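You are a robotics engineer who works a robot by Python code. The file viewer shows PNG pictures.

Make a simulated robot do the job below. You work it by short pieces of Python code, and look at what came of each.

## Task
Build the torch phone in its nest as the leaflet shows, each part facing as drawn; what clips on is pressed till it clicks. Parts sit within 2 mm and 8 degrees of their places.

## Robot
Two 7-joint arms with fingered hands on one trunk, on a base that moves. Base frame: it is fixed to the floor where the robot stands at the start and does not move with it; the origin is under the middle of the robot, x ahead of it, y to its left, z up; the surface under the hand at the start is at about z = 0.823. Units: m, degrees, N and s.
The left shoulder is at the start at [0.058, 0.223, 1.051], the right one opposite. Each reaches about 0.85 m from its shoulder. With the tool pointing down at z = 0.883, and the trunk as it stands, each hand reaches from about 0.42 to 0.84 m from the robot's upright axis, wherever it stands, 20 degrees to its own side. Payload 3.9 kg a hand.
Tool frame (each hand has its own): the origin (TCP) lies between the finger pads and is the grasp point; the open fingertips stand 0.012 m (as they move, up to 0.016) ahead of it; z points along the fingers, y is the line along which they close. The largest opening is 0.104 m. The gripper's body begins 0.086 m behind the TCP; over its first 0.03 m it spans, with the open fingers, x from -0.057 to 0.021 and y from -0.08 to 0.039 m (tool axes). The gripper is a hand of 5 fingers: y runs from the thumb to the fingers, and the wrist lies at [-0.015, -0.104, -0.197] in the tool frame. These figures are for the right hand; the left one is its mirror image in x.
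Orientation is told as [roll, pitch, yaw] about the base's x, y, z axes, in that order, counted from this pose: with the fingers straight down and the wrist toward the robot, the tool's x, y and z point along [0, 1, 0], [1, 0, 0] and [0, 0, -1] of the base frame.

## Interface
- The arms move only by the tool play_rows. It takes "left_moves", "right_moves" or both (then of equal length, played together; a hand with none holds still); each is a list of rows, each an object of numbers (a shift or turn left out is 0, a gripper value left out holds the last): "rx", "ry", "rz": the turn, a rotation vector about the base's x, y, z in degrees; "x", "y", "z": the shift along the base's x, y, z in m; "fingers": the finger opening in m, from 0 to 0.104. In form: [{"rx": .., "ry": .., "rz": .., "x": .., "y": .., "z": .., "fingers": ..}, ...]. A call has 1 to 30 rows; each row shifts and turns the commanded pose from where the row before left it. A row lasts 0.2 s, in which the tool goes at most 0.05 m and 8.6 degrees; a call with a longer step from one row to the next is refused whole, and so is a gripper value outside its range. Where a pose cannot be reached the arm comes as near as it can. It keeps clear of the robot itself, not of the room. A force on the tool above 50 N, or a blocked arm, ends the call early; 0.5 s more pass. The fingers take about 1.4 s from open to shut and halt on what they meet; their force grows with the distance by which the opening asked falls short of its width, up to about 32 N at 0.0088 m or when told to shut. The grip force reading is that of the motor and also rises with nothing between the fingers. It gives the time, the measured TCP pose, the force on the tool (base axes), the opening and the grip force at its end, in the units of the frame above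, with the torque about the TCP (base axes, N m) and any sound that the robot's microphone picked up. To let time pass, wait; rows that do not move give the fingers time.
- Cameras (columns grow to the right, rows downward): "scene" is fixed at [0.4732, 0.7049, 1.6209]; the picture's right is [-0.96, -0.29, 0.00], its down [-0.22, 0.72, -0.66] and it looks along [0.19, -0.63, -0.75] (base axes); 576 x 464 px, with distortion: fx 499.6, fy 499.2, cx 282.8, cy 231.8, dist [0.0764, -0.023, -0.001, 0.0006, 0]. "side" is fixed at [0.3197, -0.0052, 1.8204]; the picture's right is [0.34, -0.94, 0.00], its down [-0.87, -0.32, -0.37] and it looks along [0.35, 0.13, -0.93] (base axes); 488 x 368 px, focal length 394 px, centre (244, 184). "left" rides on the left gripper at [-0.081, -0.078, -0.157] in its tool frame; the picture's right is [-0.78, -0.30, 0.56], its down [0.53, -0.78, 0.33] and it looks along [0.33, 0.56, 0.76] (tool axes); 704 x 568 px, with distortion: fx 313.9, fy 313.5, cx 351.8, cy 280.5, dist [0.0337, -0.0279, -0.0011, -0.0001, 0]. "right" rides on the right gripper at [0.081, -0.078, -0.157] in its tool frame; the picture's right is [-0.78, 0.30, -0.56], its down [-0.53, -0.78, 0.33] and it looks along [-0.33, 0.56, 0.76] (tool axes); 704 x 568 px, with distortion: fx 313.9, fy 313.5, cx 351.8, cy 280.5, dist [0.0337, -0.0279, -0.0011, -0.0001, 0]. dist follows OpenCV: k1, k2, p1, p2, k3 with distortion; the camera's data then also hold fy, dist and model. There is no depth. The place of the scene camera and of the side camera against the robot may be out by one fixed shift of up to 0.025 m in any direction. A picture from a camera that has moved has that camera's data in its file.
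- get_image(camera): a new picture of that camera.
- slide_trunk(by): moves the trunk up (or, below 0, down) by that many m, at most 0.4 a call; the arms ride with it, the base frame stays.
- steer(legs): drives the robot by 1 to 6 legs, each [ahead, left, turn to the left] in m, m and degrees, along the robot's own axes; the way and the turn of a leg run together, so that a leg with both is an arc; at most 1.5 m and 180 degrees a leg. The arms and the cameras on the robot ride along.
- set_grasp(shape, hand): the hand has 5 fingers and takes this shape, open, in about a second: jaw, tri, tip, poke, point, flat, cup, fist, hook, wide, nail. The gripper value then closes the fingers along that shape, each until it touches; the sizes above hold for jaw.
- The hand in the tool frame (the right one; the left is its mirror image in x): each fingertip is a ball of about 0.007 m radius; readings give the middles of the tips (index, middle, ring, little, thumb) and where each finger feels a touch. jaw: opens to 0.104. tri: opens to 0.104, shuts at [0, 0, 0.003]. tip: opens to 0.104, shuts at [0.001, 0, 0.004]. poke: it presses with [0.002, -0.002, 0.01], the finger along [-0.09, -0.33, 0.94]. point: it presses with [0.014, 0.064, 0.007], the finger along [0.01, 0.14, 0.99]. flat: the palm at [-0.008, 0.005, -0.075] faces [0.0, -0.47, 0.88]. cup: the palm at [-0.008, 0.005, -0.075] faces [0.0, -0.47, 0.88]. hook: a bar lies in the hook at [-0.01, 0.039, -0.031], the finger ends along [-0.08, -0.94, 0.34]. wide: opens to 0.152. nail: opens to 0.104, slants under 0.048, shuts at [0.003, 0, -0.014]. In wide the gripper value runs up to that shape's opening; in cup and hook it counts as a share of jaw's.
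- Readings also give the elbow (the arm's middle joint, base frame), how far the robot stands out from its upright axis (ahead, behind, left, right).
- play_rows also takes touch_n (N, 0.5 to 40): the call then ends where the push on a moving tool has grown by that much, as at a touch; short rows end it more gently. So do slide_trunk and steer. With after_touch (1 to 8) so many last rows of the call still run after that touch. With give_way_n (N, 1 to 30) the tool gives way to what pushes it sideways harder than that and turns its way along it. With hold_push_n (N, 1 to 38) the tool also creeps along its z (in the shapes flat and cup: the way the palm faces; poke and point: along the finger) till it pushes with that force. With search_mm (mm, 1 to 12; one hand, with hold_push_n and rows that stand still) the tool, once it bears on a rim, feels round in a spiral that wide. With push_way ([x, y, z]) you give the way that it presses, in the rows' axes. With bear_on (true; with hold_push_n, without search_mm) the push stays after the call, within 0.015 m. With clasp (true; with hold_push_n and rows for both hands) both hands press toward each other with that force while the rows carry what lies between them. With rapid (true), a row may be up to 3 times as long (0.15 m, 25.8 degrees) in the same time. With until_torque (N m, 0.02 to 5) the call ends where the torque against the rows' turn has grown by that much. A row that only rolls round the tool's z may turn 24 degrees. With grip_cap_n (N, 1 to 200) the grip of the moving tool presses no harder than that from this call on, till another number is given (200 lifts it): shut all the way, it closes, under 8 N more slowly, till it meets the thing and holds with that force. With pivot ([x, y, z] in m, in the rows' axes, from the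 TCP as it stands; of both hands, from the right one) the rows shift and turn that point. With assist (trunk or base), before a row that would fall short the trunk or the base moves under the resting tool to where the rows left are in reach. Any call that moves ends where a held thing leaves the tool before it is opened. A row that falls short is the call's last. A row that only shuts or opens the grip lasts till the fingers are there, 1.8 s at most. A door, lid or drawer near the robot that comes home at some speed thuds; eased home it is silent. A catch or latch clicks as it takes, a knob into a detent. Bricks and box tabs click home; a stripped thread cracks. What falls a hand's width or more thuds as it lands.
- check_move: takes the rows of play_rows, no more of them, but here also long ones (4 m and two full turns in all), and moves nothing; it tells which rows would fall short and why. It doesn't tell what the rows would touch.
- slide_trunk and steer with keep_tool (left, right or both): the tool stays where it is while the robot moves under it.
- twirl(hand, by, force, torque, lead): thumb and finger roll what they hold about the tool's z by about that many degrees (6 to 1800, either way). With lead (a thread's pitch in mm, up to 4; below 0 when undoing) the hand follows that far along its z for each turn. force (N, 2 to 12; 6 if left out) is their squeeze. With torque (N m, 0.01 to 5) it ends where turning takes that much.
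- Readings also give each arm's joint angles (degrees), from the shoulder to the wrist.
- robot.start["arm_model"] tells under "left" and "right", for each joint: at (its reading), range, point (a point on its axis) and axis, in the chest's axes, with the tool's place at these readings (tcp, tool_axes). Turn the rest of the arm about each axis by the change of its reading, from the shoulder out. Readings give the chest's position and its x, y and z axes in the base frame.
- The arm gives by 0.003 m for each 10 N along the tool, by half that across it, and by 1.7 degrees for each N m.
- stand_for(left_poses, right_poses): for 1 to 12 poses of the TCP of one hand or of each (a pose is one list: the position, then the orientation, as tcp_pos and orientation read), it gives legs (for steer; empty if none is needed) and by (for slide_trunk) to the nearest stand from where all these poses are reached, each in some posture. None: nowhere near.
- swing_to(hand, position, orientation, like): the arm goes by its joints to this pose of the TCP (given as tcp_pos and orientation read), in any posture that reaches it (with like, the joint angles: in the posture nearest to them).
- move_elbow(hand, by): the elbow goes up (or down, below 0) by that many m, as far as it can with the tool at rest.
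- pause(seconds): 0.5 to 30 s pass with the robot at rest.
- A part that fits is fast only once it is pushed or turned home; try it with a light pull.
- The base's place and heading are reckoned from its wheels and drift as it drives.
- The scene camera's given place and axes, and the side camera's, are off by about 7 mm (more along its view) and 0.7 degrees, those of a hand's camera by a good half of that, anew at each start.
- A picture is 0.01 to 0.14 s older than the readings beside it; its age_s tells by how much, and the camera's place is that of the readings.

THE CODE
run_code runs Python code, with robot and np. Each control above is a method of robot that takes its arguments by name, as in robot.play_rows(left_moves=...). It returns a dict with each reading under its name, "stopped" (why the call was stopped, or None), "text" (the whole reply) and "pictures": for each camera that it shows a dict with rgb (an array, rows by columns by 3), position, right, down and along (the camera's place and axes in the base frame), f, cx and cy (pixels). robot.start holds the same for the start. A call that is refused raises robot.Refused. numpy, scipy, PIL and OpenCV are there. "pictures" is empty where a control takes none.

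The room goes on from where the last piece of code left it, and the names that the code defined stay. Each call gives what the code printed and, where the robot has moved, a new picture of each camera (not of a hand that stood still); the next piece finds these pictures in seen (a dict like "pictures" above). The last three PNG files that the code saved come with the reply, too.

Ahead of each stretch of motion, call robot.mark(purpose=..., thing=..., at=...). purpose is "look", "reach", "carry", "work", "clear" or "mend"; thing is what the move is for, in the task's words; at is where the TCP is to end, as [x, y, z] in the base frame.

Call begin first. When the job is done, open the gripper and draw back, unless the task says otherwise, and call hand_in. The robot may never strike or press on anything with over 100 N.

Request:
begin()

```text
The code runs in /workdir/runs/start0.
time_s: 0.0
left_tcp_pos: [0.4409, 0.32, 1.1181]
left_orientation: [-0.1, 0.0, 0.1]
left_force: [-1.0, 0.5, 0.5]
left_torque: [0.0, -0.03, -0.02]
left_finger_gap: 0.1034
left_gripper_force: 0.0
left_shape: jaw
left_fingertips: [[-0.0059, 0.0579, 0.0025], [0.0114, 0.0597, 0.0044], [0.0276, 0.0597, -0.0001], [0.0427, 0.0567, -0.0195], [0.0006, -0.0581, 0.0029]]
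left_joint angles: [2.4, 121.2, 39.4, 108.8, 108.3, -74.8, 37.5]
left_elbow: [0.097, 0.4963, 1.229]
right_tcp_pos: [0.4365, -0.0252, 1.1273]
right_orientation: [-0.1, 0.1, 0.1]
right_force: [-0.4, 0.8, 0.6]
right_torque: [0.02, -0.04, 0.02]
right_finger_gap: 0.1035
right_gripper_force: 0.0
right_shape: jaw
right_fingertips: [[0.0065, 0.0578, 0.0032], [-0.0106, 0.0586, 0.0038], [-0.0278, 0.059, 0.0003], [-0.0426, 0.0568, -0.0186], [0.0001, -0.059, 0.0023]]
right_joint angles: [150.9, 22.8, -97.4, 102.0, -77.5, 85.6, -102.1]
right_elbow: [0.2519, -0.3313, 1.2927]
trunk travel left (down, up): [-0.175, 0.216]
robot x, y, heading: [0.0019, -0.0005, -0.2]
stands out: [0.517, 0.424, 0.578, 0.391]
chest position: [0.0189, 0.0013, 1.057]
chest axes: [[0.9859, -0.0002, -0.1675], [0.0, 1.0, -0.0013], [0.1675, 0.0013, 0.9859]]
at 0 s; pictures: scene, right, left, side
```

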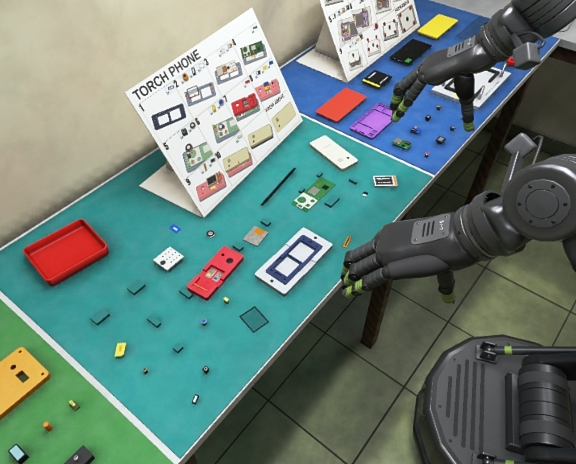

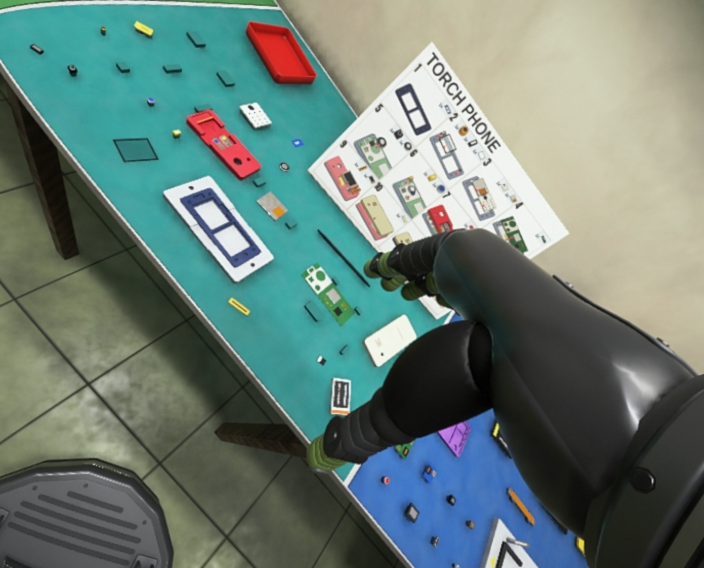

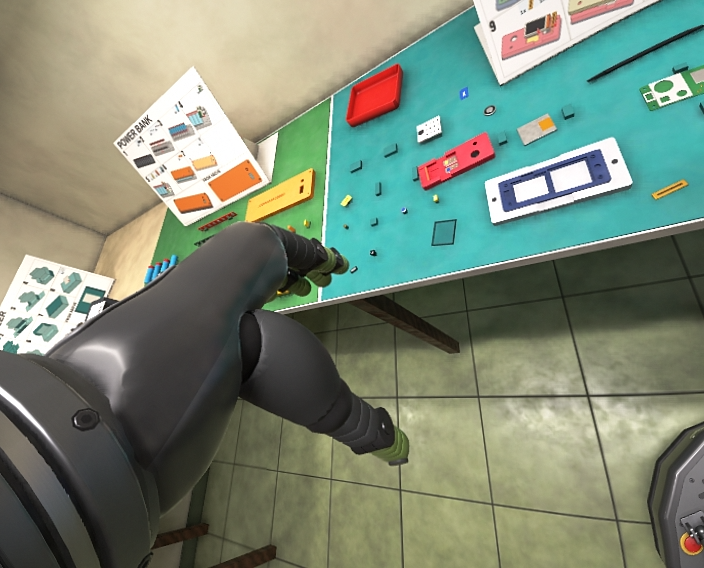

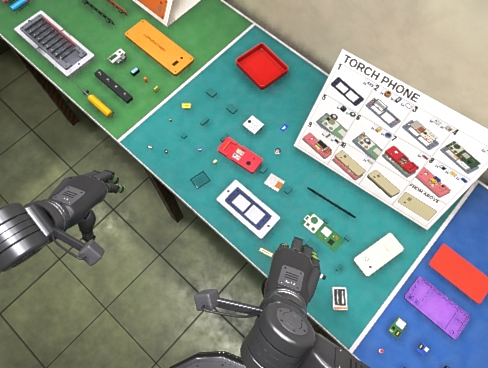

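```python
import cv2, os, json
from PIL import Image
print(os.getcwd())
S=robot.start
print(S.keys())
for k,v in S['pictures'].items():
    print(k,{a:(b if a!='rgb' else b.shape) for a,b in v.items()})
def crop(p,box,sc,name):
    im=Image.fromarray(p['rgb'] if isinstance(p,dict) else p).crop(box)
    im=im.resize((int(im.width*sc),int(im.height*sc)),Image.LANCZOS); im.save(name); return im
crop(S['pictures']['scene'],(110,0,320,220),5,'a.png')
crop(S['pictures']['right'],(300,30,580,300),4,'b.png')
crop(S['pictures']['side'],(280,40,488,240),5,'c.png')
print(S['arm_model'])
```

```text
/workdir/runs/start0
dict_keys(['stopped', 'text', 'time_s', 'left_tcp_pos', 'left_orientation', 'left_force', 'left_torque', 'left_finger_gap', 'left_gripper_force', 'left_shape', 'left_fingertips', 'left_joint angles', 'left_elbow', 'right_tcp_pos', 'right_orientation', 'right_force', 'right_torque', 'right_finger_gap', 'right_gripper_force', 'right_shape', 'right_fingertips', 'right_joint angles', 'right_elbow', 'trunk travel left (down, up)', 'robot x, y, heading', 'stands out', 'chest position', 'chest axes', 'pictures', 'arm_model'])
scene {'position': array([0.4732, 0.7049, 1.6209]), 'right': array([-0.9574, -0.2888,  0.    ]), 'down': array([-0.2173,  0.7201, -0.6589]), 'along': array([ 0.1903, -0.6309, -0.7522]), 'f': 499.6, 'cx': 282.8, 'cy': 231.8, 'fy': 499.2, 'dist': array([ 0.0764, -0.023 , -0.001 ,  0.0006,  0.    ]), 'model': 'radial', 'age_s': 0.07, 'rgb': (464, 576, 3)}
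right {'position': array([0.358 , 0.0567, 1.2848]), 'right': array([ 0.2972, -0.7749,  0.5579]), 'down': array([-0.7764, -0.5362, -0.3312]), 'along': array([ 0.5558, -0.3348, -0.761 ]), 'f': 313.9, 'cx': 351.8, 'cy': 280.5, 'fy': 313.5, 'dist': array([ 0.0337, -0.0279, -0.0011, -0.0001,  0.    ]), 'model': 'radial', 'age_s': 0.027, 'rgb': (568, 704, 3)}
left {'position': array([0.3634, 0.2389, 1.2754]), 'right': array([-0.2975, -0.7767, -0.5553]), 'down': array([-0.777 ,  0.5349, -0.3319]), 'along': array([ 0.5548,  0.3327, -0.7626]), 'f': 313.9, 'cx': 351.8, 'cy': 280.5, 'fy': 313.5, 'dist': array([ 0.0337, -0.0279, -0.0011, -0.0001,  0.    ]), 'model': 'radial', 'age_s': 0.052, 'rgb': (568, 704, 3)}
side {'position': array([ 0.3197, -0.0052,  1.8204]), 'right': array([ 0.3418, -0.9398,  0.    ]), 'down': array([-0.872 , -0.3171, -0.3729]), 'along': array([ 0.3505,  0.1274, -0.9279]), 'f': 393.5, 'cx': 244.0, 'cy': 184.0, 'age_s': 0.075, 'rgb': (368, 488, 3)}
{'left': {'at': [2.4, 121.19, 39.37, 108.85, 108.26, -74.83, 37.53], 'range': [[-66.0, 170.0], [-23.0, 147.0], [-147.0, 147.0], [2.0, 144.0], [-164.0, 164.0], [-115.0, 115.0], [-172.0, 172.0]], 'point': [[0.0389, 0.1522, 0.0007], [0.0389, 0.2217, 0.0008], [0.0367, 0.3057, 0.0517], [0.0465, 0.4951, 0.1822], [0.1202, 0.4523, 0.2321], [0.2675, 0.3315, 0.3095], [0.3075, 0.3316, 0.2718]], 'axis': [[0.0002, -1.0, -0.0013], [0.9991, 0.0002, 0.0429], [0.0224, -0.8547, -0.5186], [0.662, 0.4013, -0.6329], [-0.7162, 0.5876, -0.3765], [-0.4171, -0.793, -0.4441], [-0.7274, -0.0016, 0.6862]], 'slides': [False, False, False, False, False, False, False], 'tcp': [0.4036, 0.3168, 0.1326], 'tool_axes': [[-0.0011, 1.0, 0.0012], [0.9858, 0.0009, 0.168], [0.168, 0.0013, -0.9858]]}, 'right': {'at': [150.89, 22.82, -97.39, 102.02, -77.46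, 85.6, -102.11], 'range': [[-66.0, 170.0], [-23.0, 147.0], [-147.0, 147.0], [2.0, 144.0], [-164.0, 164.0], [-115.0, 115.0], [-172.0, 172.0]], 'point': [[0.039, -0.1549, 0.0003], [0.039, -0.2244, 0.0002], [0.083, -0.2626, 0.0793], [0.1916, -0.3335, 0.2695], [0.2209, -0.243, 0.2962], [0.2619, -0.0426, 0.317], [0.3019, -0.0425, 0.2792]], 'axis': [[0.0002, -1.0, -0.0013], [0.8741, 0.0008, -0.4857], [0.4478, -0.3888, 0.8052], [-0.8426, 0.1177, 0.5255], [0.1993, 0.9747, 0.1011], [-0.6713, 0.211, -0.7106], [0.7271, 0.0013, -0.6865]], 'slides': [False, False, False, False, False, False, False], 'tcp': [0.3979, -0.0272, 0.14], 'tool_axes': [[-0.0001, 1.0, 0.0017], [0.9859, -0.0001, 0.1675], [0.1675, 0.0017, -0.9859]]}}
at 0 s; pictures: a.png, b.png, c.png
```

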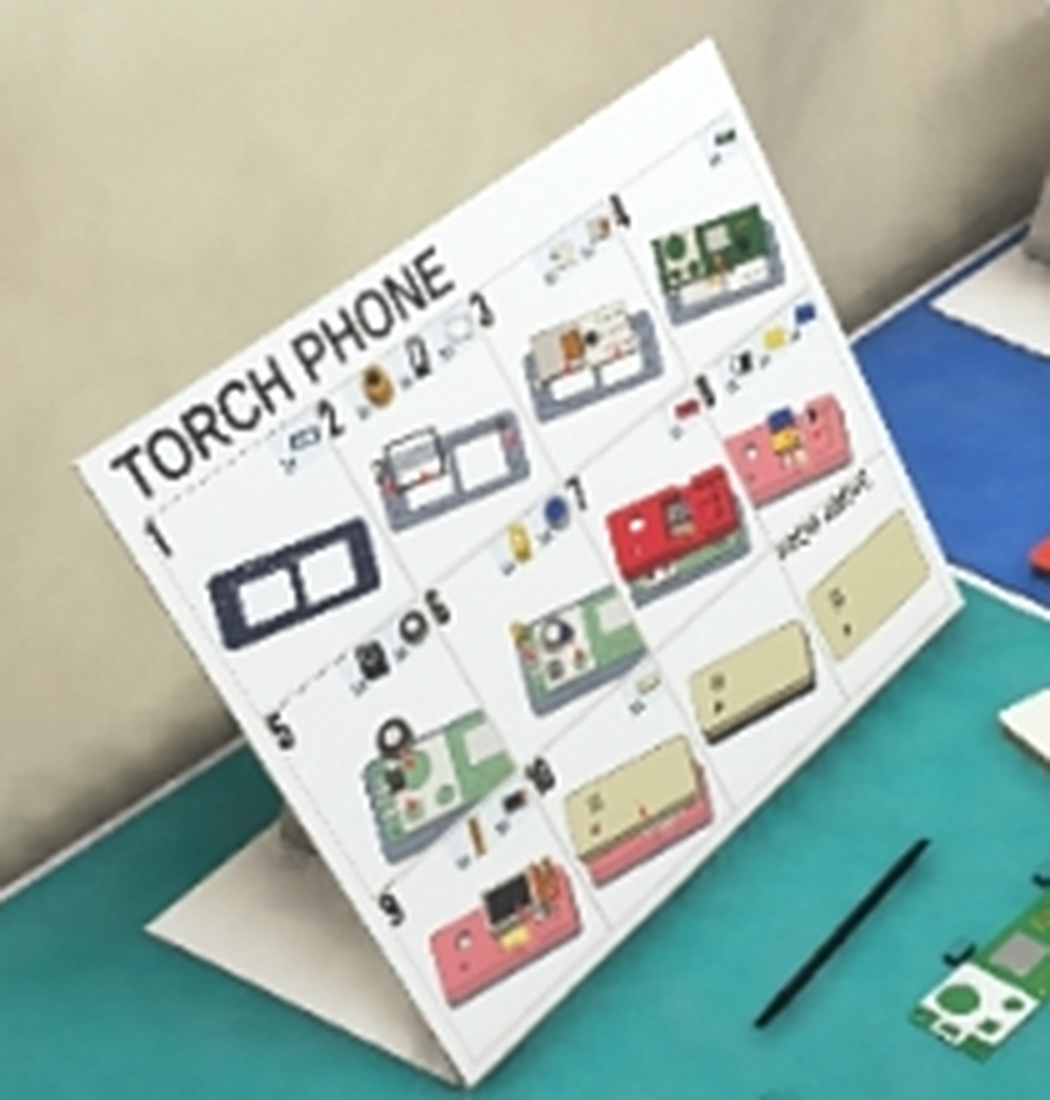

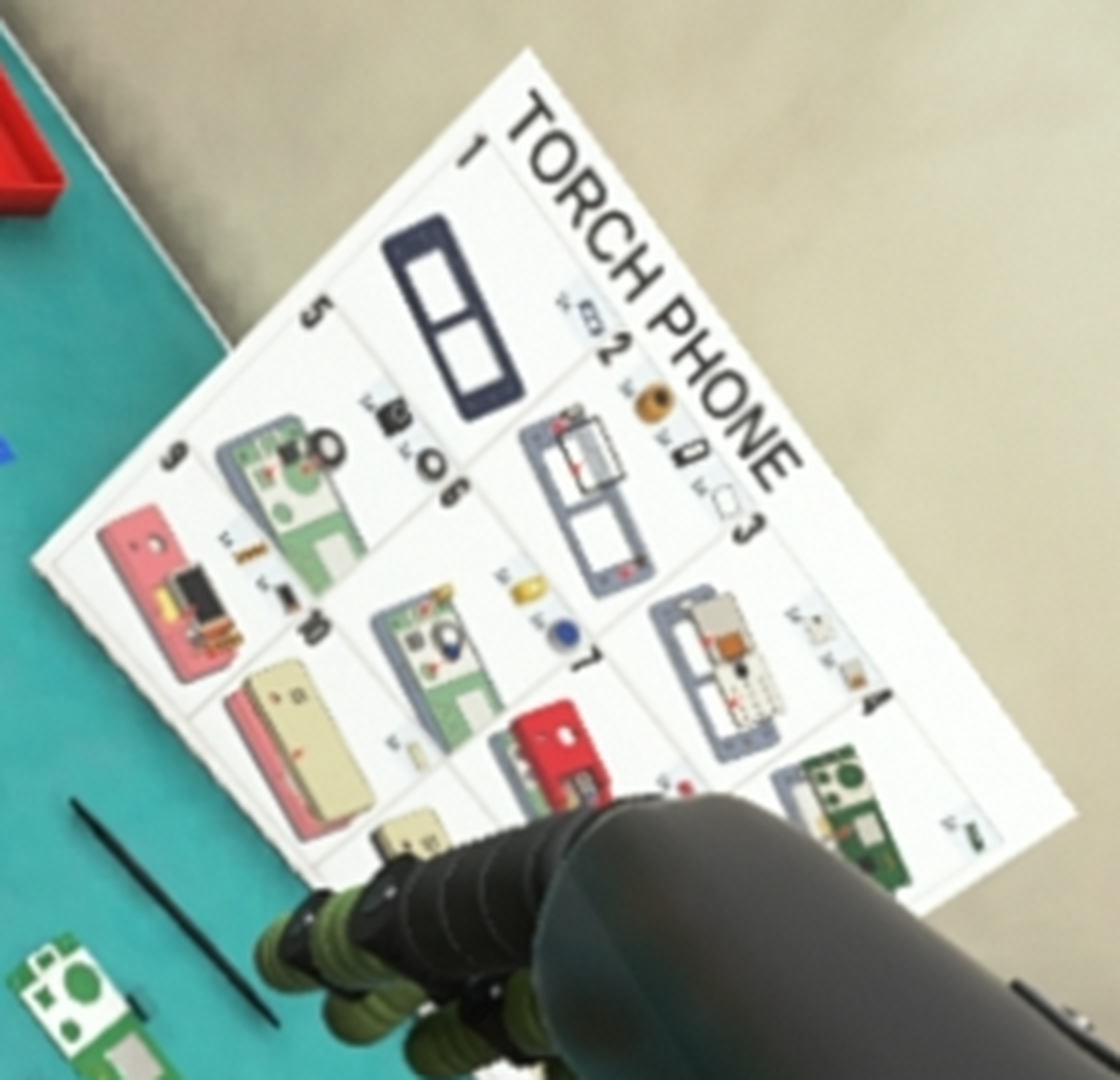

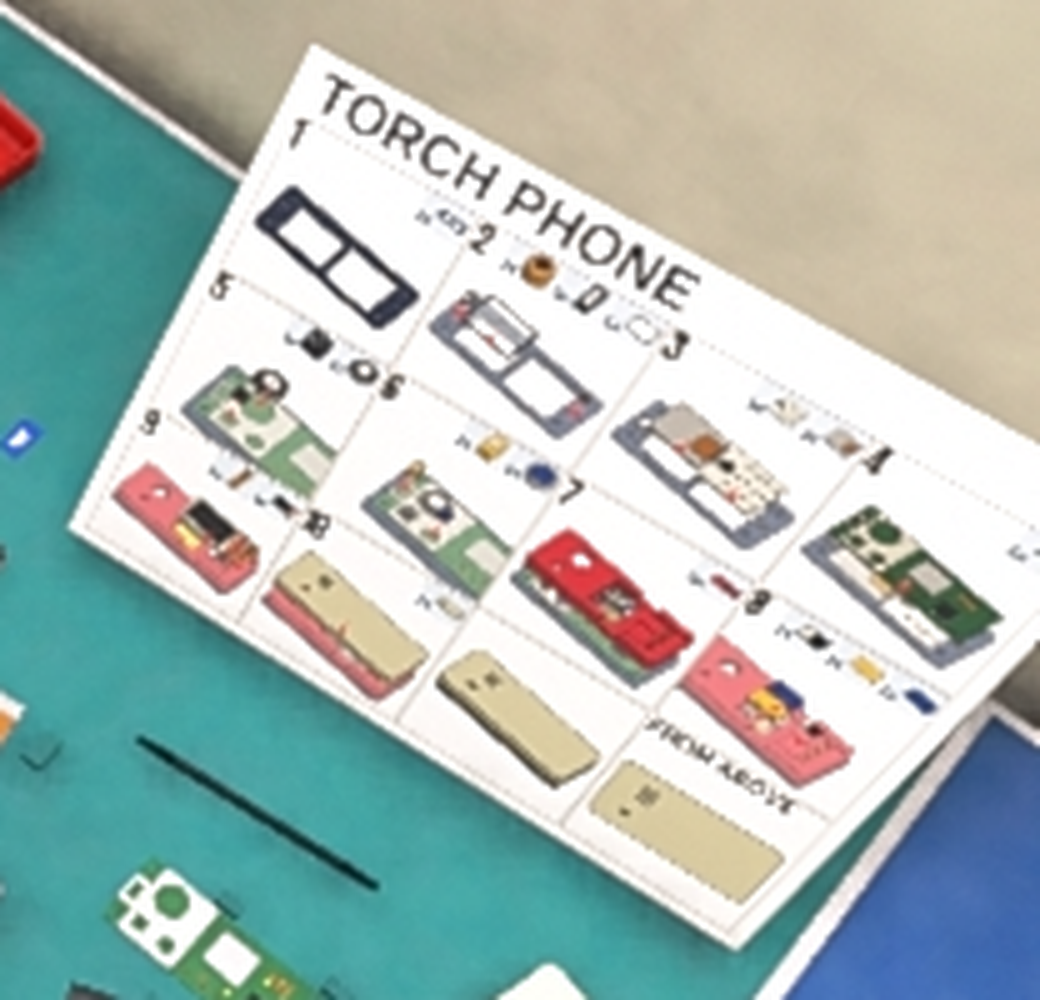

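```python
from scipy.spatial.transform import Rotation as Rot
np.set_printoptions(precision=4,suppress=True,linewidth=160)
def Kd(p):
    K=np.array([[p['f'],0,p['cx']],[0,p.get('fy',p['f']),p['cy']],[0,0,1.]])
    return K,np.array(p.get('dist',np.zeros(5)),float)
def camR(p):
    M=np.stack([p['right'],p['down'],p['along']],1); u,s,vt=np.linalg.svd(M); return u@vt
def proj(p,P):
    P=np.asarray(P,float); sh=P.shape[:-1]; Q=(P.reshape(-1,3)-p['position'])@camR(p)
    K,d=Kd(p); z=np.maximum(Q[:,2],1e-6); x=Q[:,0]/z; y=Q[:,1]/z; r2=x*x+y*y
    k=1+d[0]*r2+d[1]*r2*r2+d[4]*r2**3
    xd=x*k+2*d[2]*x*y+d[3]*(r2+2*x*x); yd=y*k+d[2]*(r2+2*y*y)+2*d[3]*x*y
    uv=np.stack([K[0,0]*xd+K[0,2],K[1,1]*yd+K[1,2]],1); uv[(r2>2.6)|(Q[:,2]<=0)]=-1e4
    return uv.reshape(*sh,2)
def ray(p,uv):
    K,d=Kd(p); n=cv2.undistortPointsIter(np.array(uv,float).reshape(-1,1,2),K,d,None,None,(3,50,1e-9)).reshape(-1,2)
    v=np.c_[n,np.ones(len(n))]@camR(p).T; v/=np.linalg.norm(v,axis=1)[:,None]
    return v[0] if np.ndim(uv)==1 else v
def onz(p,uv,z):
    v=ray(p,uv); t=(z-p['position'][2])/v[...,2]; return p['position']+v*np.asarray(t)[...,None]
def tri(obs):
    A=np.zeros((3,3)); b=np.zeros(3)
    for p,uv in obs:
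        v=ray(p,uv); M=np.eye(3)-np.outer(v,v); A+=M; b+=M@p['position']
    X=np.linalg.solve(A,b); return X,[np.round(proj(p,X)-uv,1) for p,uv in obs]
def warp(p,o,ex,ey,w,h,res):
    u,v=np.meshgrid(np.arange(w),np.arange(h)); P=np.asarray(o)+u[...,None]*res*np.asarray(ex)+v[...,None]*res*np.asarray(ey)
    uv=proj(p,P).astype(np.float32); return cv2.remap(p['rgb'],uv[...,0],uv[...,1],cv2.INTER_CUBIC)
def top(p,x0,x1,y0,y1,z,res,grid=0.05):
    # picture up = +x, right = -y
    w=int((y1-y0)/res);h=int((x1-x0)/res)
    im=warp(p,[x1,y1,z],[0,-1,0],[-1,0,0],w,h,res).copy()
    if grid:
        for x in np.arange(np.ceil(x0/grid)*grid,x1,grid):
            r=int((x1-x)/res); cv2.line(im,(0,r),(12,r),(255,255,0),1); cv2.putText(im,'%.3f'%x,(14,r+4),0,0.4,(255,255,0),1)
        for y in np.arange(np.ceil(y0/grid)*grid,y1,grid):
            c=int((y1-y)/res); cv2.line(im,(c,0),(c,12),(255,255,0),1); cv2.putText(im,'%.3f'%y,(c-18,24),0,0.4,(255,255,0),1)
    return im
def save(im,n): Image.fromarray(im).save(n)
P0=S['pictures']
save(top(P0['scene'],0.3,1.1,-0.45,0.55,0.823,0.0008),'a.png')
save(top(P0['right'],0.3,1.1,-0.45,0.55,0.823,0.0008),'b.png')
save(top(P0['left'],0.3,1.1,-0.45,0.55,0.823,0.0008),'c.png')
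```

```text
at 0 s; pictures: a.png, b.png, c.png
```

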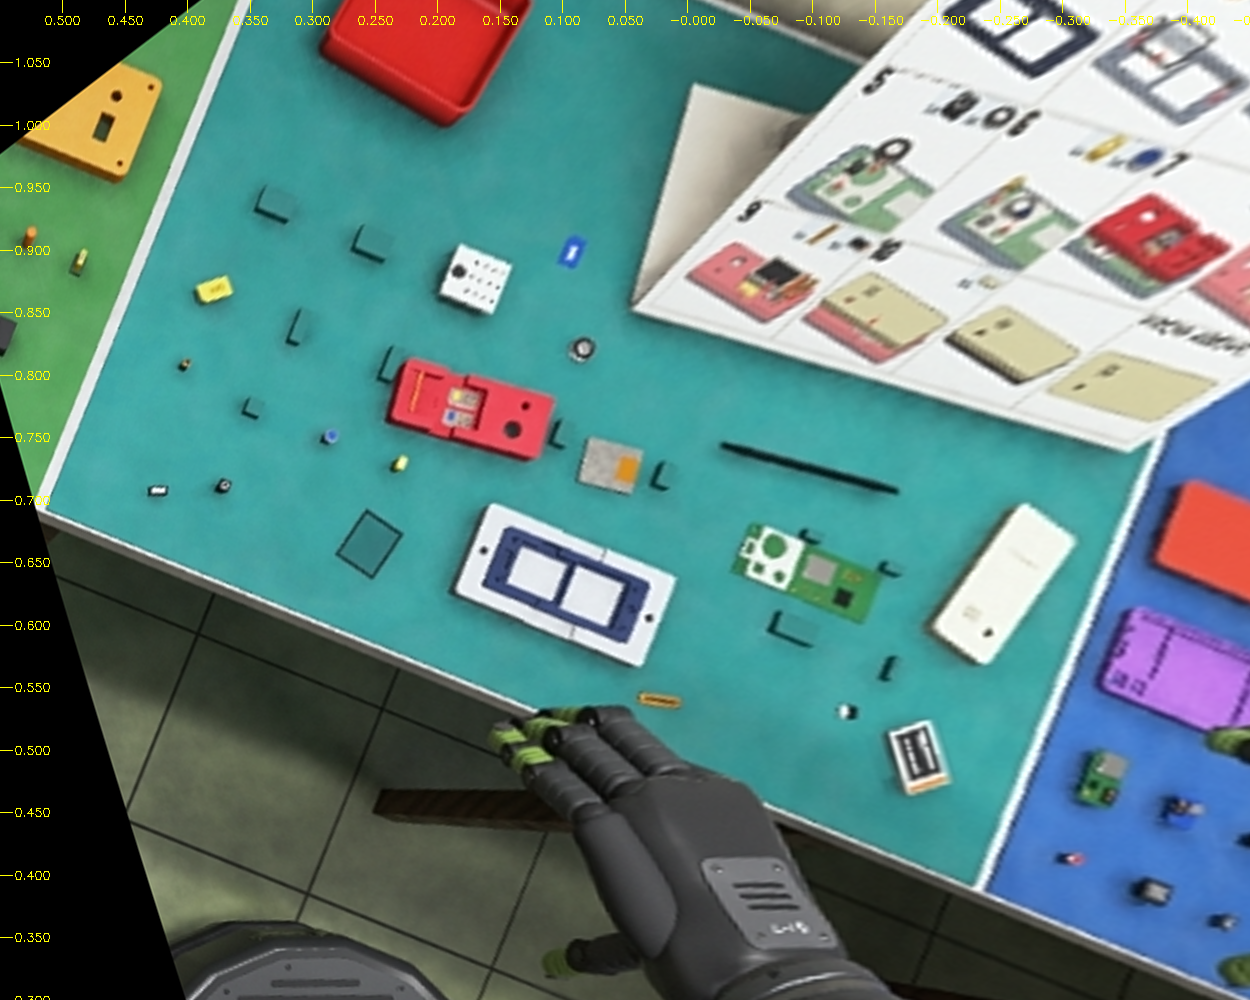

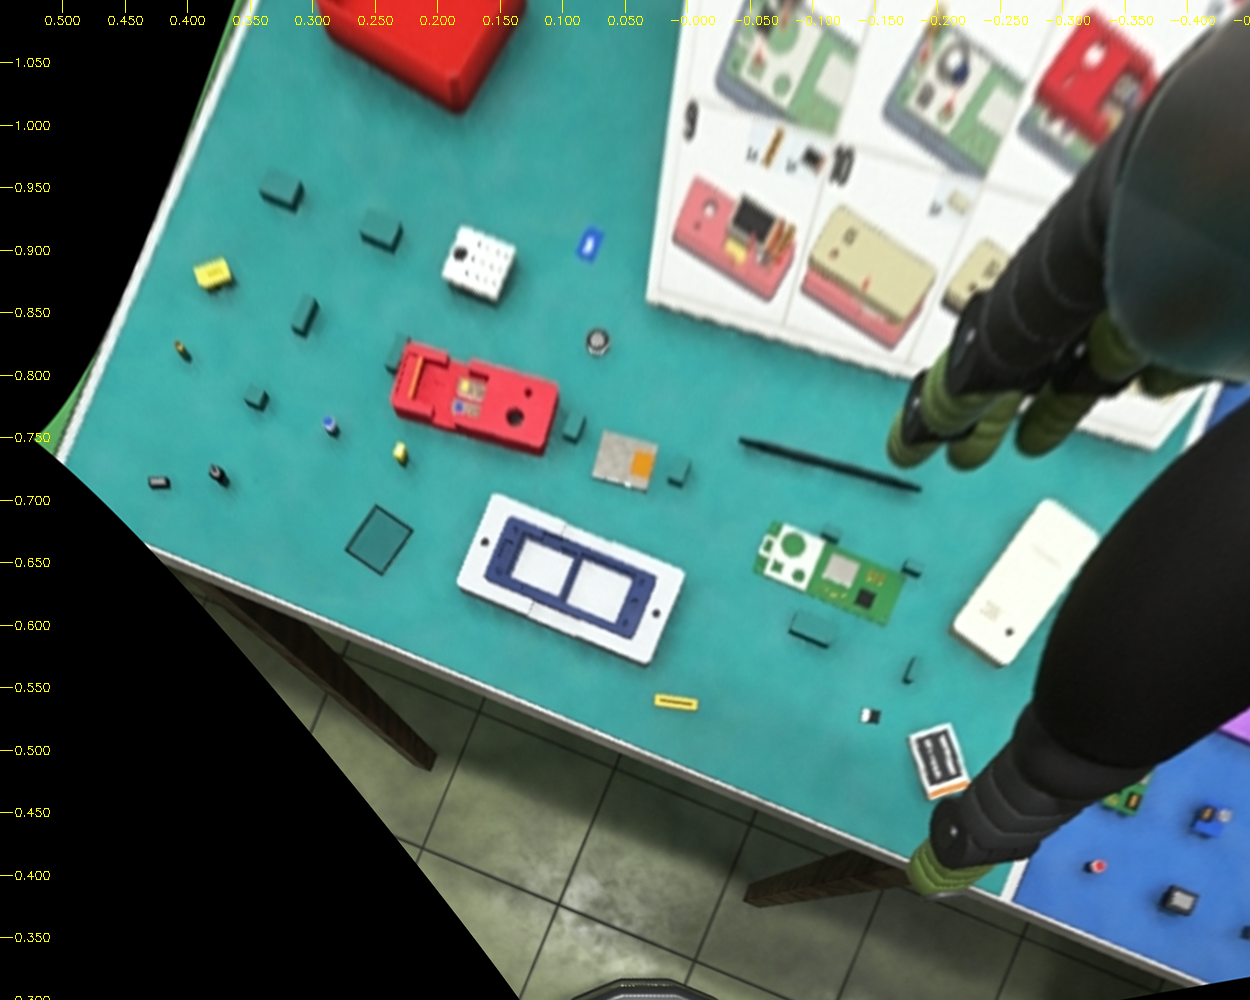

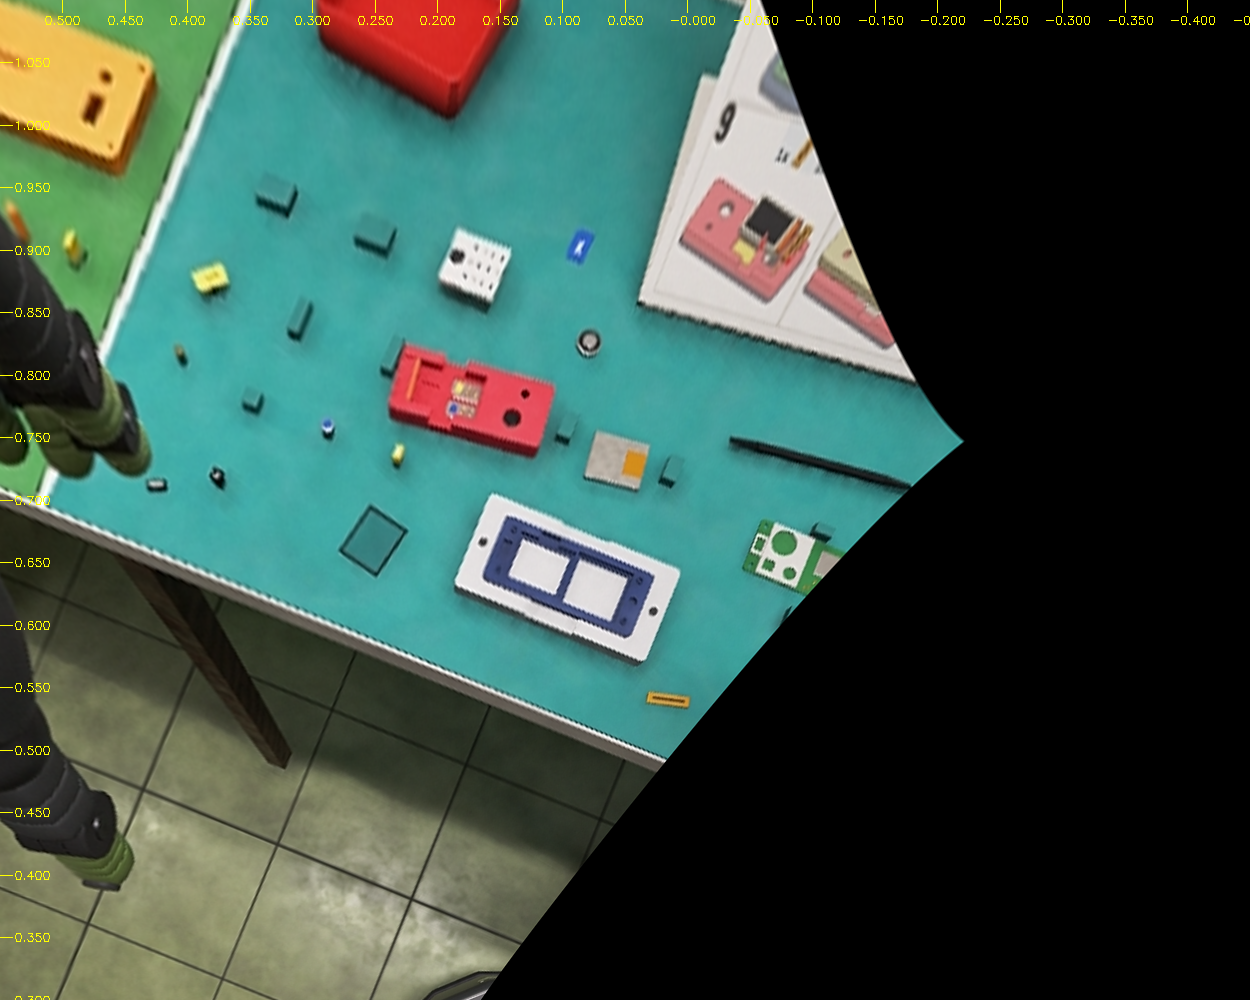

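```python
crop(P0['right'],(0,0,330,290),4,'a.png')
crop(P0['right'],(200,190,460,430),4,'b.png')
crop(P0['left'],(320,50,704,290),3.5,'c.png')
print([a for a in dir(robot) if not a.startswith('_')])
print(S['text'])
```

```text
['Refused', 'start']
time_s: 0.0
left_tcp_pos: [0.4409, 0.32, 1.1181]
left_orientation: [-0.1, 0.0, 0.1]
left_force: [-1.0, 0.5, 0.5]
left_torque: [0.0, -0.03, -0.02]
left_finger_gap: 0.1034
left_gripper_force: 0.0
left_shape: jaw
left_fingertips: [[-0.0059, 0.0579, 0.0025], [0.0114, 0.0597, 0.0044], [0.0276, 0.0597, -0.0001], [0.0427, 0.0567, -0.0195], [0.0006, -0.0581, 0.0029]]
left_joint angles: [2.4, 121.2, 39.4, 108.8, 108.3, -74.8, 37.5]
left_elbow: [0.097, 0.4963, 1.229]
right_tcp_pos: [0.4365, -0.0252, 1.1273]
right_orientation: [-0.1, 0.1, 0.1]
right_force: [-0.4, 0.8, 0.6]
right_torque: [0.02, -0.04, 0.02]
right_finger_gap: 0.1035
right_gripper_force: 0.0
right_shape: jaw
right_fingertips: [[0.0065, 0.0578, 0.0032], [-0.0106, 0.0586, 0.0038], [-0.0278, 0.059, 0.0003], [-0.0426, 0.0568, -0.0186], [0.0001, -0.059, 0.0023]]
right_joint angles: [150.9, 22.8, -97.4, 102.0, -77.5, 85.6, -102.1]
right_elbow: [0.2519, -0.3313, 1.2927]
trunk travel left (down, up): [-0.175, 0.216]
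robot x, y, heading: [0.0019, -0.0005, -0.2]
stands out: [0.517, 0.424, 0.578, 0.391]
chest position: [0.0189, 0.0013, 1.057]
chest axes: [[0.9859, -0.0002, -0.1675], [0.0, 1.0, -0.0013], [0.1675, 0.0013, 0.9859]]
at 0 s; pictures: a.png, b.png, c.png
```

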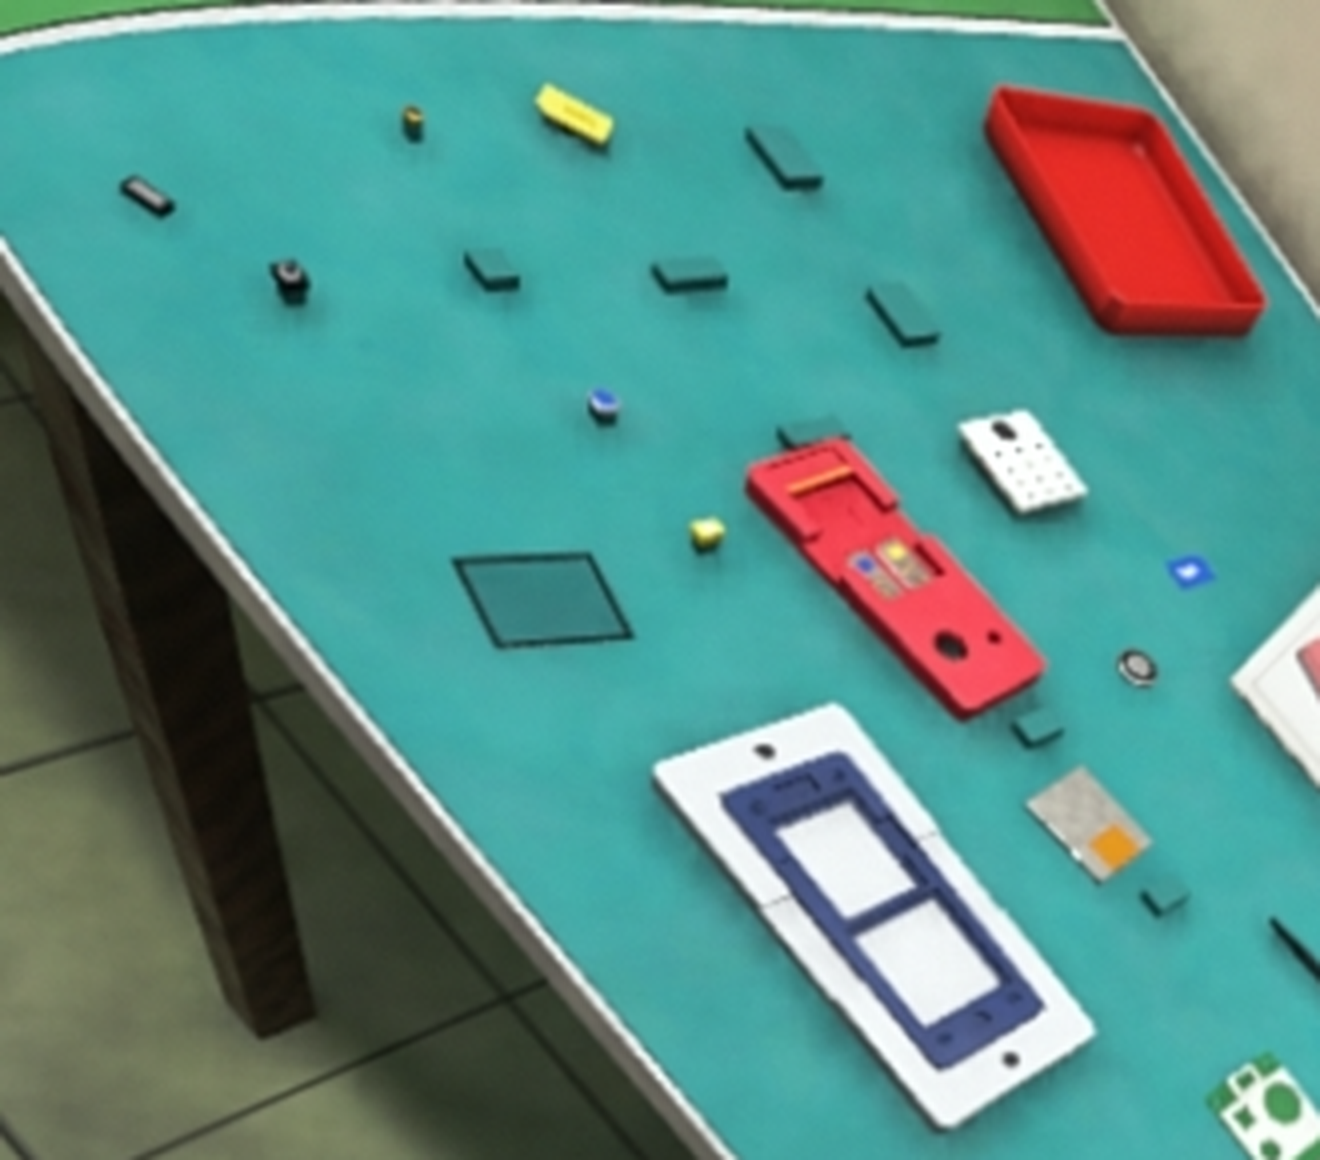

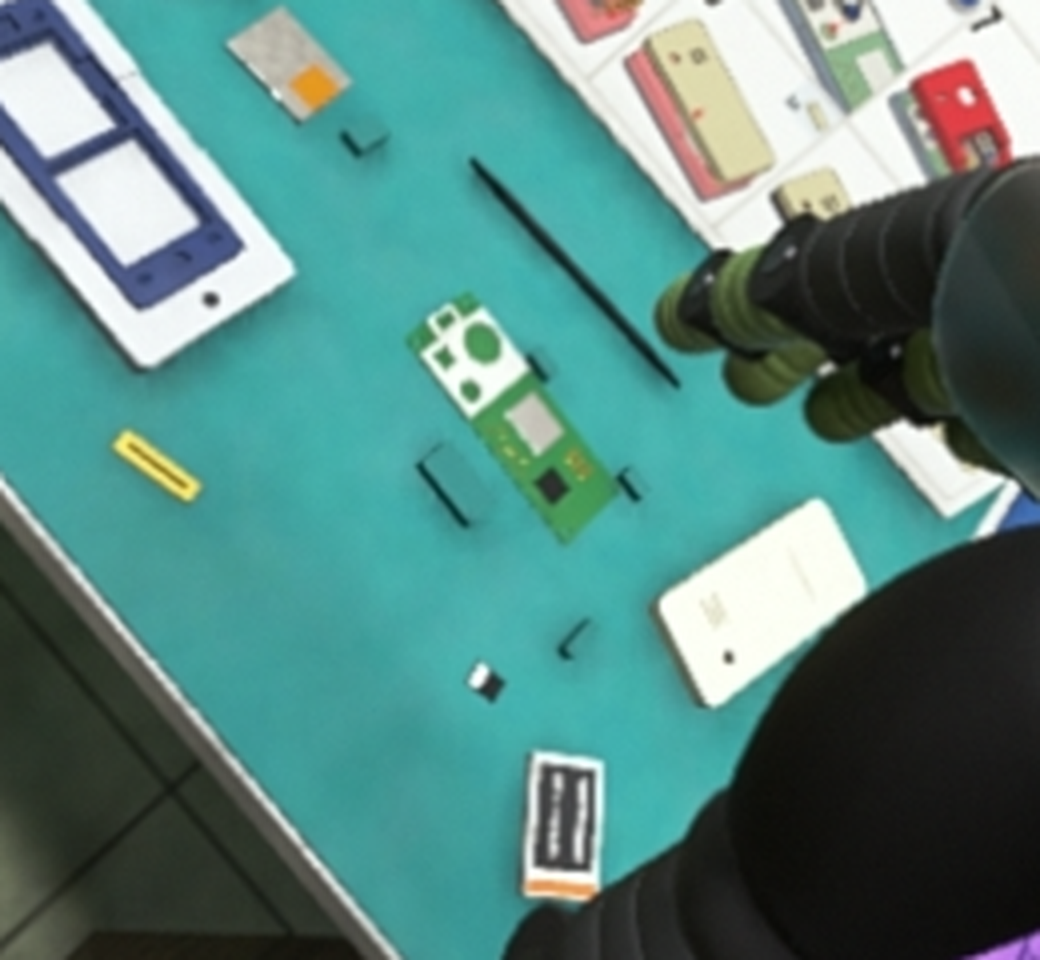

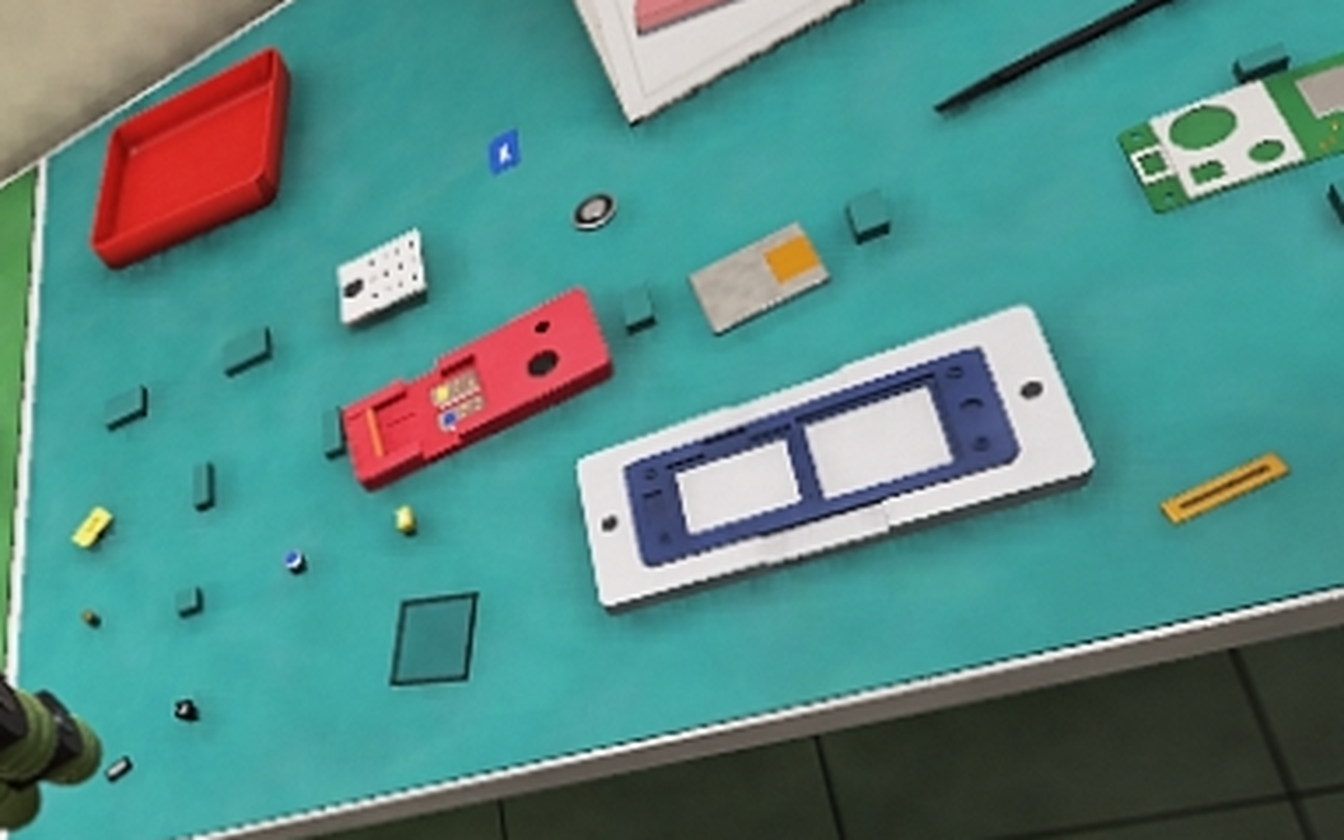

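```python
from scipy.optimize import least_squares
AM=S['arm_model']
R0=np.array([[0,1,0],[1,0,0],[0,0,-1.]]).T
def Rof(o): return Rot.from_euler('xyz',o,degrees=True).as_matrix()@R0
def oof(R): return Rot.from_matrix(R@R0.T).as_euler('xyz',degrees=True)
def fk(h,q,full=False):
    m=AM[h]; R=np.eye(3); t=np.zeros(3); pts=[]
    for i in range(7):
        a=np.array(m['axis'][i]); a=a/np.linalg.norm(a); p=np.array(m['point'][i])
        pts.append(R@p+t)
        Ri=cv2.Rodrigues(a*np.radians(q[i]-m['at'][i]))[0]
        t=R@(p-Ri@p)+t; R=R@Ri
    out=(R@np.array(m['tcp'])+t, R@np.array(m['tool_axes']).T)
    return out+(pts,) if full else out
def ik(h,pos,R,chest_p,chest_R,q0,marg=3):
    p=chest_R.T@(np.array(pos)-chest_p); Rc=chest_R.T@R
    rg=np.array(AM[h]['range']); lo=rg[:,0]+marg; hi=rg[:,1]-marg
    q0=np.clip(q0,lo+.1,hi-.1)
    def f(q):
        a,b=fk(h,q); return np.r_[(a-p)*1000,Rot.from_matrix(b@Rc.T).as_rotvec()*200,(q-q0)*0.003]
    r=least_squares(f,q0,bounds=(lo,hi),max_nfev=60); return r.x,np.linalg.norm(r.fun[:6])
cp=np.array(S['chest position']); cR=np.array(S['chest axes']).T
for h in ['left','right']:
    a,b=fk(h,S[h+'_joint angles']); print(cR@a+cp,oof(cR@b))
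import time
t0=time.time()
for h,pos in [('left',[0.54,0,0.84]),('right',[0.54,0,0.84]),('left',[0.58,0.35,0.84]),('left',[0.74,0.15,0.84]),('left',[0.76,-0.15,0.84]),('right',[0.66,-0.33,0.84])]:
    out=[]
    for sgn in (1,-1):
        q=np.array(S[h+'_joint angles']); last=None
        for yaw in range(0,200,15):
            q,e=ik(h,pos,Rof([0,0,sgn*yaw]),cp,cR,q)
            if e>2: break
            last=sgn*yaw; ql=q
        out.append((last,np.round(ql)))
    print(h,pos,out)
print(time.time()-t0)
```

```text
[0.4392 0.3181 1.1201] [-0.0452 -0.0751  0.0268]
[ 0.4348 -0.0258  1.1285] [ 0.0133 -0.0475 -0.0261]
Traceback (most recent call last):
  File "code4", line 36, in <module>
    out.append((last,np.round(ql)))
                              ^^
NameError: name 'ql' is not defined
at 0 s; pictures: none, as the robot has not moved
```

```python
rng=np.random.default_rng(0)
def ik_multi(h,pos,R,cp,cR,n=6,seeds=()):
    rg=np.array(AM[h]['range']); sols=[]
    for k in range(n+len(seeds)):
        q0=np.array(seeds[k]) if k<len(seeds) else rng.uniform(rg[:,0]*0.8,rg[:,1]*0.8)
        q,e=ik(h,pos,R,cp,cR,q0)
        sols.append((e,q))
    return sols
t0=time.time()
for h,pos in [('left',[0.54,0,0.84]),('right',[0.54,0,0.84])]:
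    for e,q in ik_multi(h,pos,Rof([0,0,0]),cp,cR,8,[S[h+'_joint angles']]):
        print(h,round(e,1),np.round(q),np.round(cR@fk(h,q,True)[2][3]+cp,2))
print(time.time()-t0)
r=robot.check_move(left_moves=[dict(x=0.1,y=-0.32,z=-0.28)]); print(r['text'] if isinstance(r,dict) else r)
r=robot.check_move(right_moves=[dict(x=0.1,y=0.02,z=-0.28)]); print(r)
```

```text
left 78.8 [-63. 144.  67. 115.  56. -54.  93.] [0.32 0.4  1.13]
left 0.0 [ 121.   13. -118.  101.   67.  -63.   97.] [0.36 0.28 1.16]
left 149.4 [ 103.  -20.  144.    5. -143.  -84.   15.] [0.37 0.12 1.05]
left 149.4 [ 103.  -20.  144.    5. -143.  -84.   15.] [0.37 0.12 1.05]
left 126.2 [  40.  -12.   -2.  106. -161.   96.  169.] [0.24 0.15 0.79]
left 126.2 [  40.  -12.   -2.  106. -161.   96.  169.] [0.24 0.15 0.79]
left 0.0 [  45.  -20.  -21.  101.  -20. -106.   16.] [0.25 0.1  0.81]
left 0.0 [  89.   18.  -80.  101. -135.   91. -102.] [0.37 0.31 1.  ]
left 0.0 [ 100.   19.  -93.  101. -127.   83.  -95.] [0.37 0.31 1.05]
right 0.0 [ 119.   14. -115.  101. -115.   66.  -84.] [ 0.36 -0.29  1.15]
right 0.0 [ 115.   16. -111.  101. -117.   70.  -86.] [ 0.37 -0.3   1.13]
right 0.0 [  76.   14.  -65.  101.   33. -100.   67.] [ 0.36 -0.29  0.93]
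right 0.0 [ 87.  18. -78. 101.  43. -93.  76.] [ 0.37 -0.31  0.99]
right 0.0 [ 127.   10. -125.  101.   71.  -57.  100.] [ 0.35 -0.26  1.19]
right 0.0 [ 126.   10. -125.  101.   70.  -57.  100.] [ 0.35 -0.27  1.19]
right 278.7 [ 89. -20. 144.   5. 161. -58.  49.] [ 0.36 -0.12  0.98]
right 149.4 [ 103.  -20.  144.    5.   37.   84. -165.] [ 0.37 -0.12  1.05]
right 149.4 [ 103.  -20.  144.    5.   37.   84. -165.] [ 0.37 -0.12  1.05]
3.321108818054199
left hand would fall short: row 1 (row 1: joint 1, 2 at its end (1 is at the shoulder); short by 0.111 m and 0.0 degrees; another posture of the arm reaches the last pose; with assist the robot looks for a place from which the rows are in reach)
left fingertips at the last pose, as now bent (base frame): [[0.597, -0.007, 0.836], [0.598, 0.01, 0.835], [0.599, 0.027, 0.839], [0.596, 0.042, 0.858], [0.48, -0.001, 0.837]]
{'stopped': None, 'text': 'every row is in reach\nright fingertips at the last pose, as now bent (base frame): [[0.593, 0.001, 0.845], [0.594, -0.016, 0.844], [0.594, -0.033, 0.848], [0.592, -0.048, 0.867], [0.476, -0.005, 0.846]]', 'every row is in reach': '', 'right fingertips at the last pose, as now bent (base frame)': [[0.593, 0.001, 0.845], [0.594, -0.016, 0.844], [0.594, -0.033, 0.848], [0.592, -0.048, 0.867], [0.476, -0.005, 0.846]], 'pictures': {}}
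at 0 s; pictures: scene, side
```

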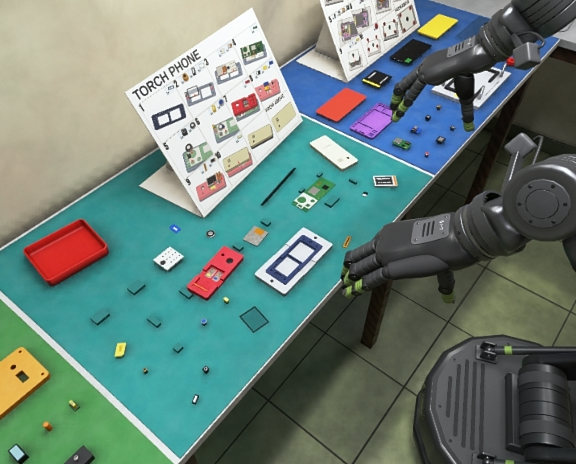

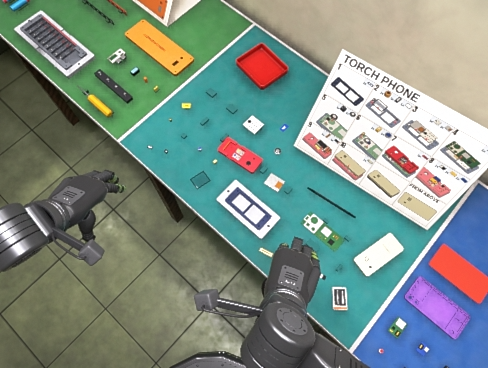

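```python
def yawrange(h,pos,q00,cp,cR):
    out=[]
    q0,e=ik(h,pos,Rof([0,0,0]),cp,cR,np.array(q00,float))
    if e>2: return ('no',round(e))
    for sgn in (1,-1):
        q=q0.copy(); last=0; ql=q
        for yaw in range(10,200,10):
            q,e=ik(h,pos,Rof([0,0,sgn*yaw]),cp,cR,q)
            if e>2: break
            last=sgn*yaw; ql=q
        out.append((last,np.round(ql).astype(int).tolist(),np.round(cR@fk(h,ql,True)[2][3]+cp,2).tolist()))
    return out
A=[115,16,-111,101,-117,70,-86]; B=[121,13,-118,101,67,-63,97]
for pos in [[0.54,0,0.84],[0.58,0.35,0.84],[0.74,0.15,0.84],[0.66,0.13,0.84],[0.5,0.3,0.84],[0.54,-0.3,0.84]]:
    for nm,q in (('A',A),('B',B)):
        print(pos,nm,yawrange('left',pos,q,cp,cR))
```

```text
[0.54, 0, 0.84] A [(120, [110, -19, -129, 35, -58, 112, -16], [0.36, 0.1, 1.1]), (-50, [121, 23, -122, 97, -89, 31, -153], [0.35, 0.33, 1.16])]
[0.54, 0, 0.84] B [(120, [110, -19, -129, 35, 122, -112, 164], [0.36, 0.1, 1.1]), (-170, [103, -13, -122, 19, 146, -112, -138], [0.37, 0.13, 1.06])]
[0.58, 0.35, 0.84] A [(160, [110, 16, -144, 29, -51, 112, -19], [0.37, 0.3, 1.09]), (-10, [122, 63, -122, 96, -98, 43, -152], [0.21, 0.51, 1.1])]
[0.58, 0.35, 0.84] B [(160, [110, 16, -144, 29, 129, -112, 161], [0.37, 0.3, 1.09]), (-120, [101, 31, -102, 24, 131, -108, -123], [0.35, 0.37, 1.05])]
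[0.74, 0.15, 0.84] A [(50, [103, -1, -109, 28, -108, 77, -97], [0.38, 0.2, 1.06]), (-20, [102, 21, -99, 50, -90, 49, -169], [0.37, 0.32, 1.06])]
[0.74, 0.15, 0.84] B [(50, [104, -1, -116, 28, 79, -76, 84], [0.38, 0.2, 1.07]), (-50, [97, 11, -85, 20, 111, -63, -48], [0.38, 0.27, 1.04])]
[0.66, 0.13, 0.84] A [(90, [104, -6, -111, 29, -100, 103, -59], [0.38, 0.17, 1.07]), (-30, [112, 31, -113, 76, -86, 40, -163], [0.34, 0.38, 1.1])]
[0.66, 0.13, 0.84] B [(90, [106, -7, -120, 29, 89, -101, 121], [0.38, 0.17, 1.07]), (-90, [97, 16, -86, 31, 122, -81, -78], [0.38, 0.29, 1.04])]
[0.5, 0.3, 0.84] A [(190, [111, 37, -115, 65, -53, 108, 35], [0.33, 0.41, 1.1]), (-30, [135, 69, -135, 112, -90, 38, -169], [0.17, 0.52, 1.11])]
[0.5, 0.3, 0.84] B [(130, [126, 28, -137, 83, 113, -99, 169], [0.33, 0.36, 1.17]), (-190, [111, 35, -115, 68, 118, -112, -160], [0.33, 0.39, 1.1])]
[0.54, -0.3, 0.84] A ('no', 56)
[0.54, -0.3, 0.84] B ('no', 56)
at 0 s; pictures: none, as the robot has not moved
```

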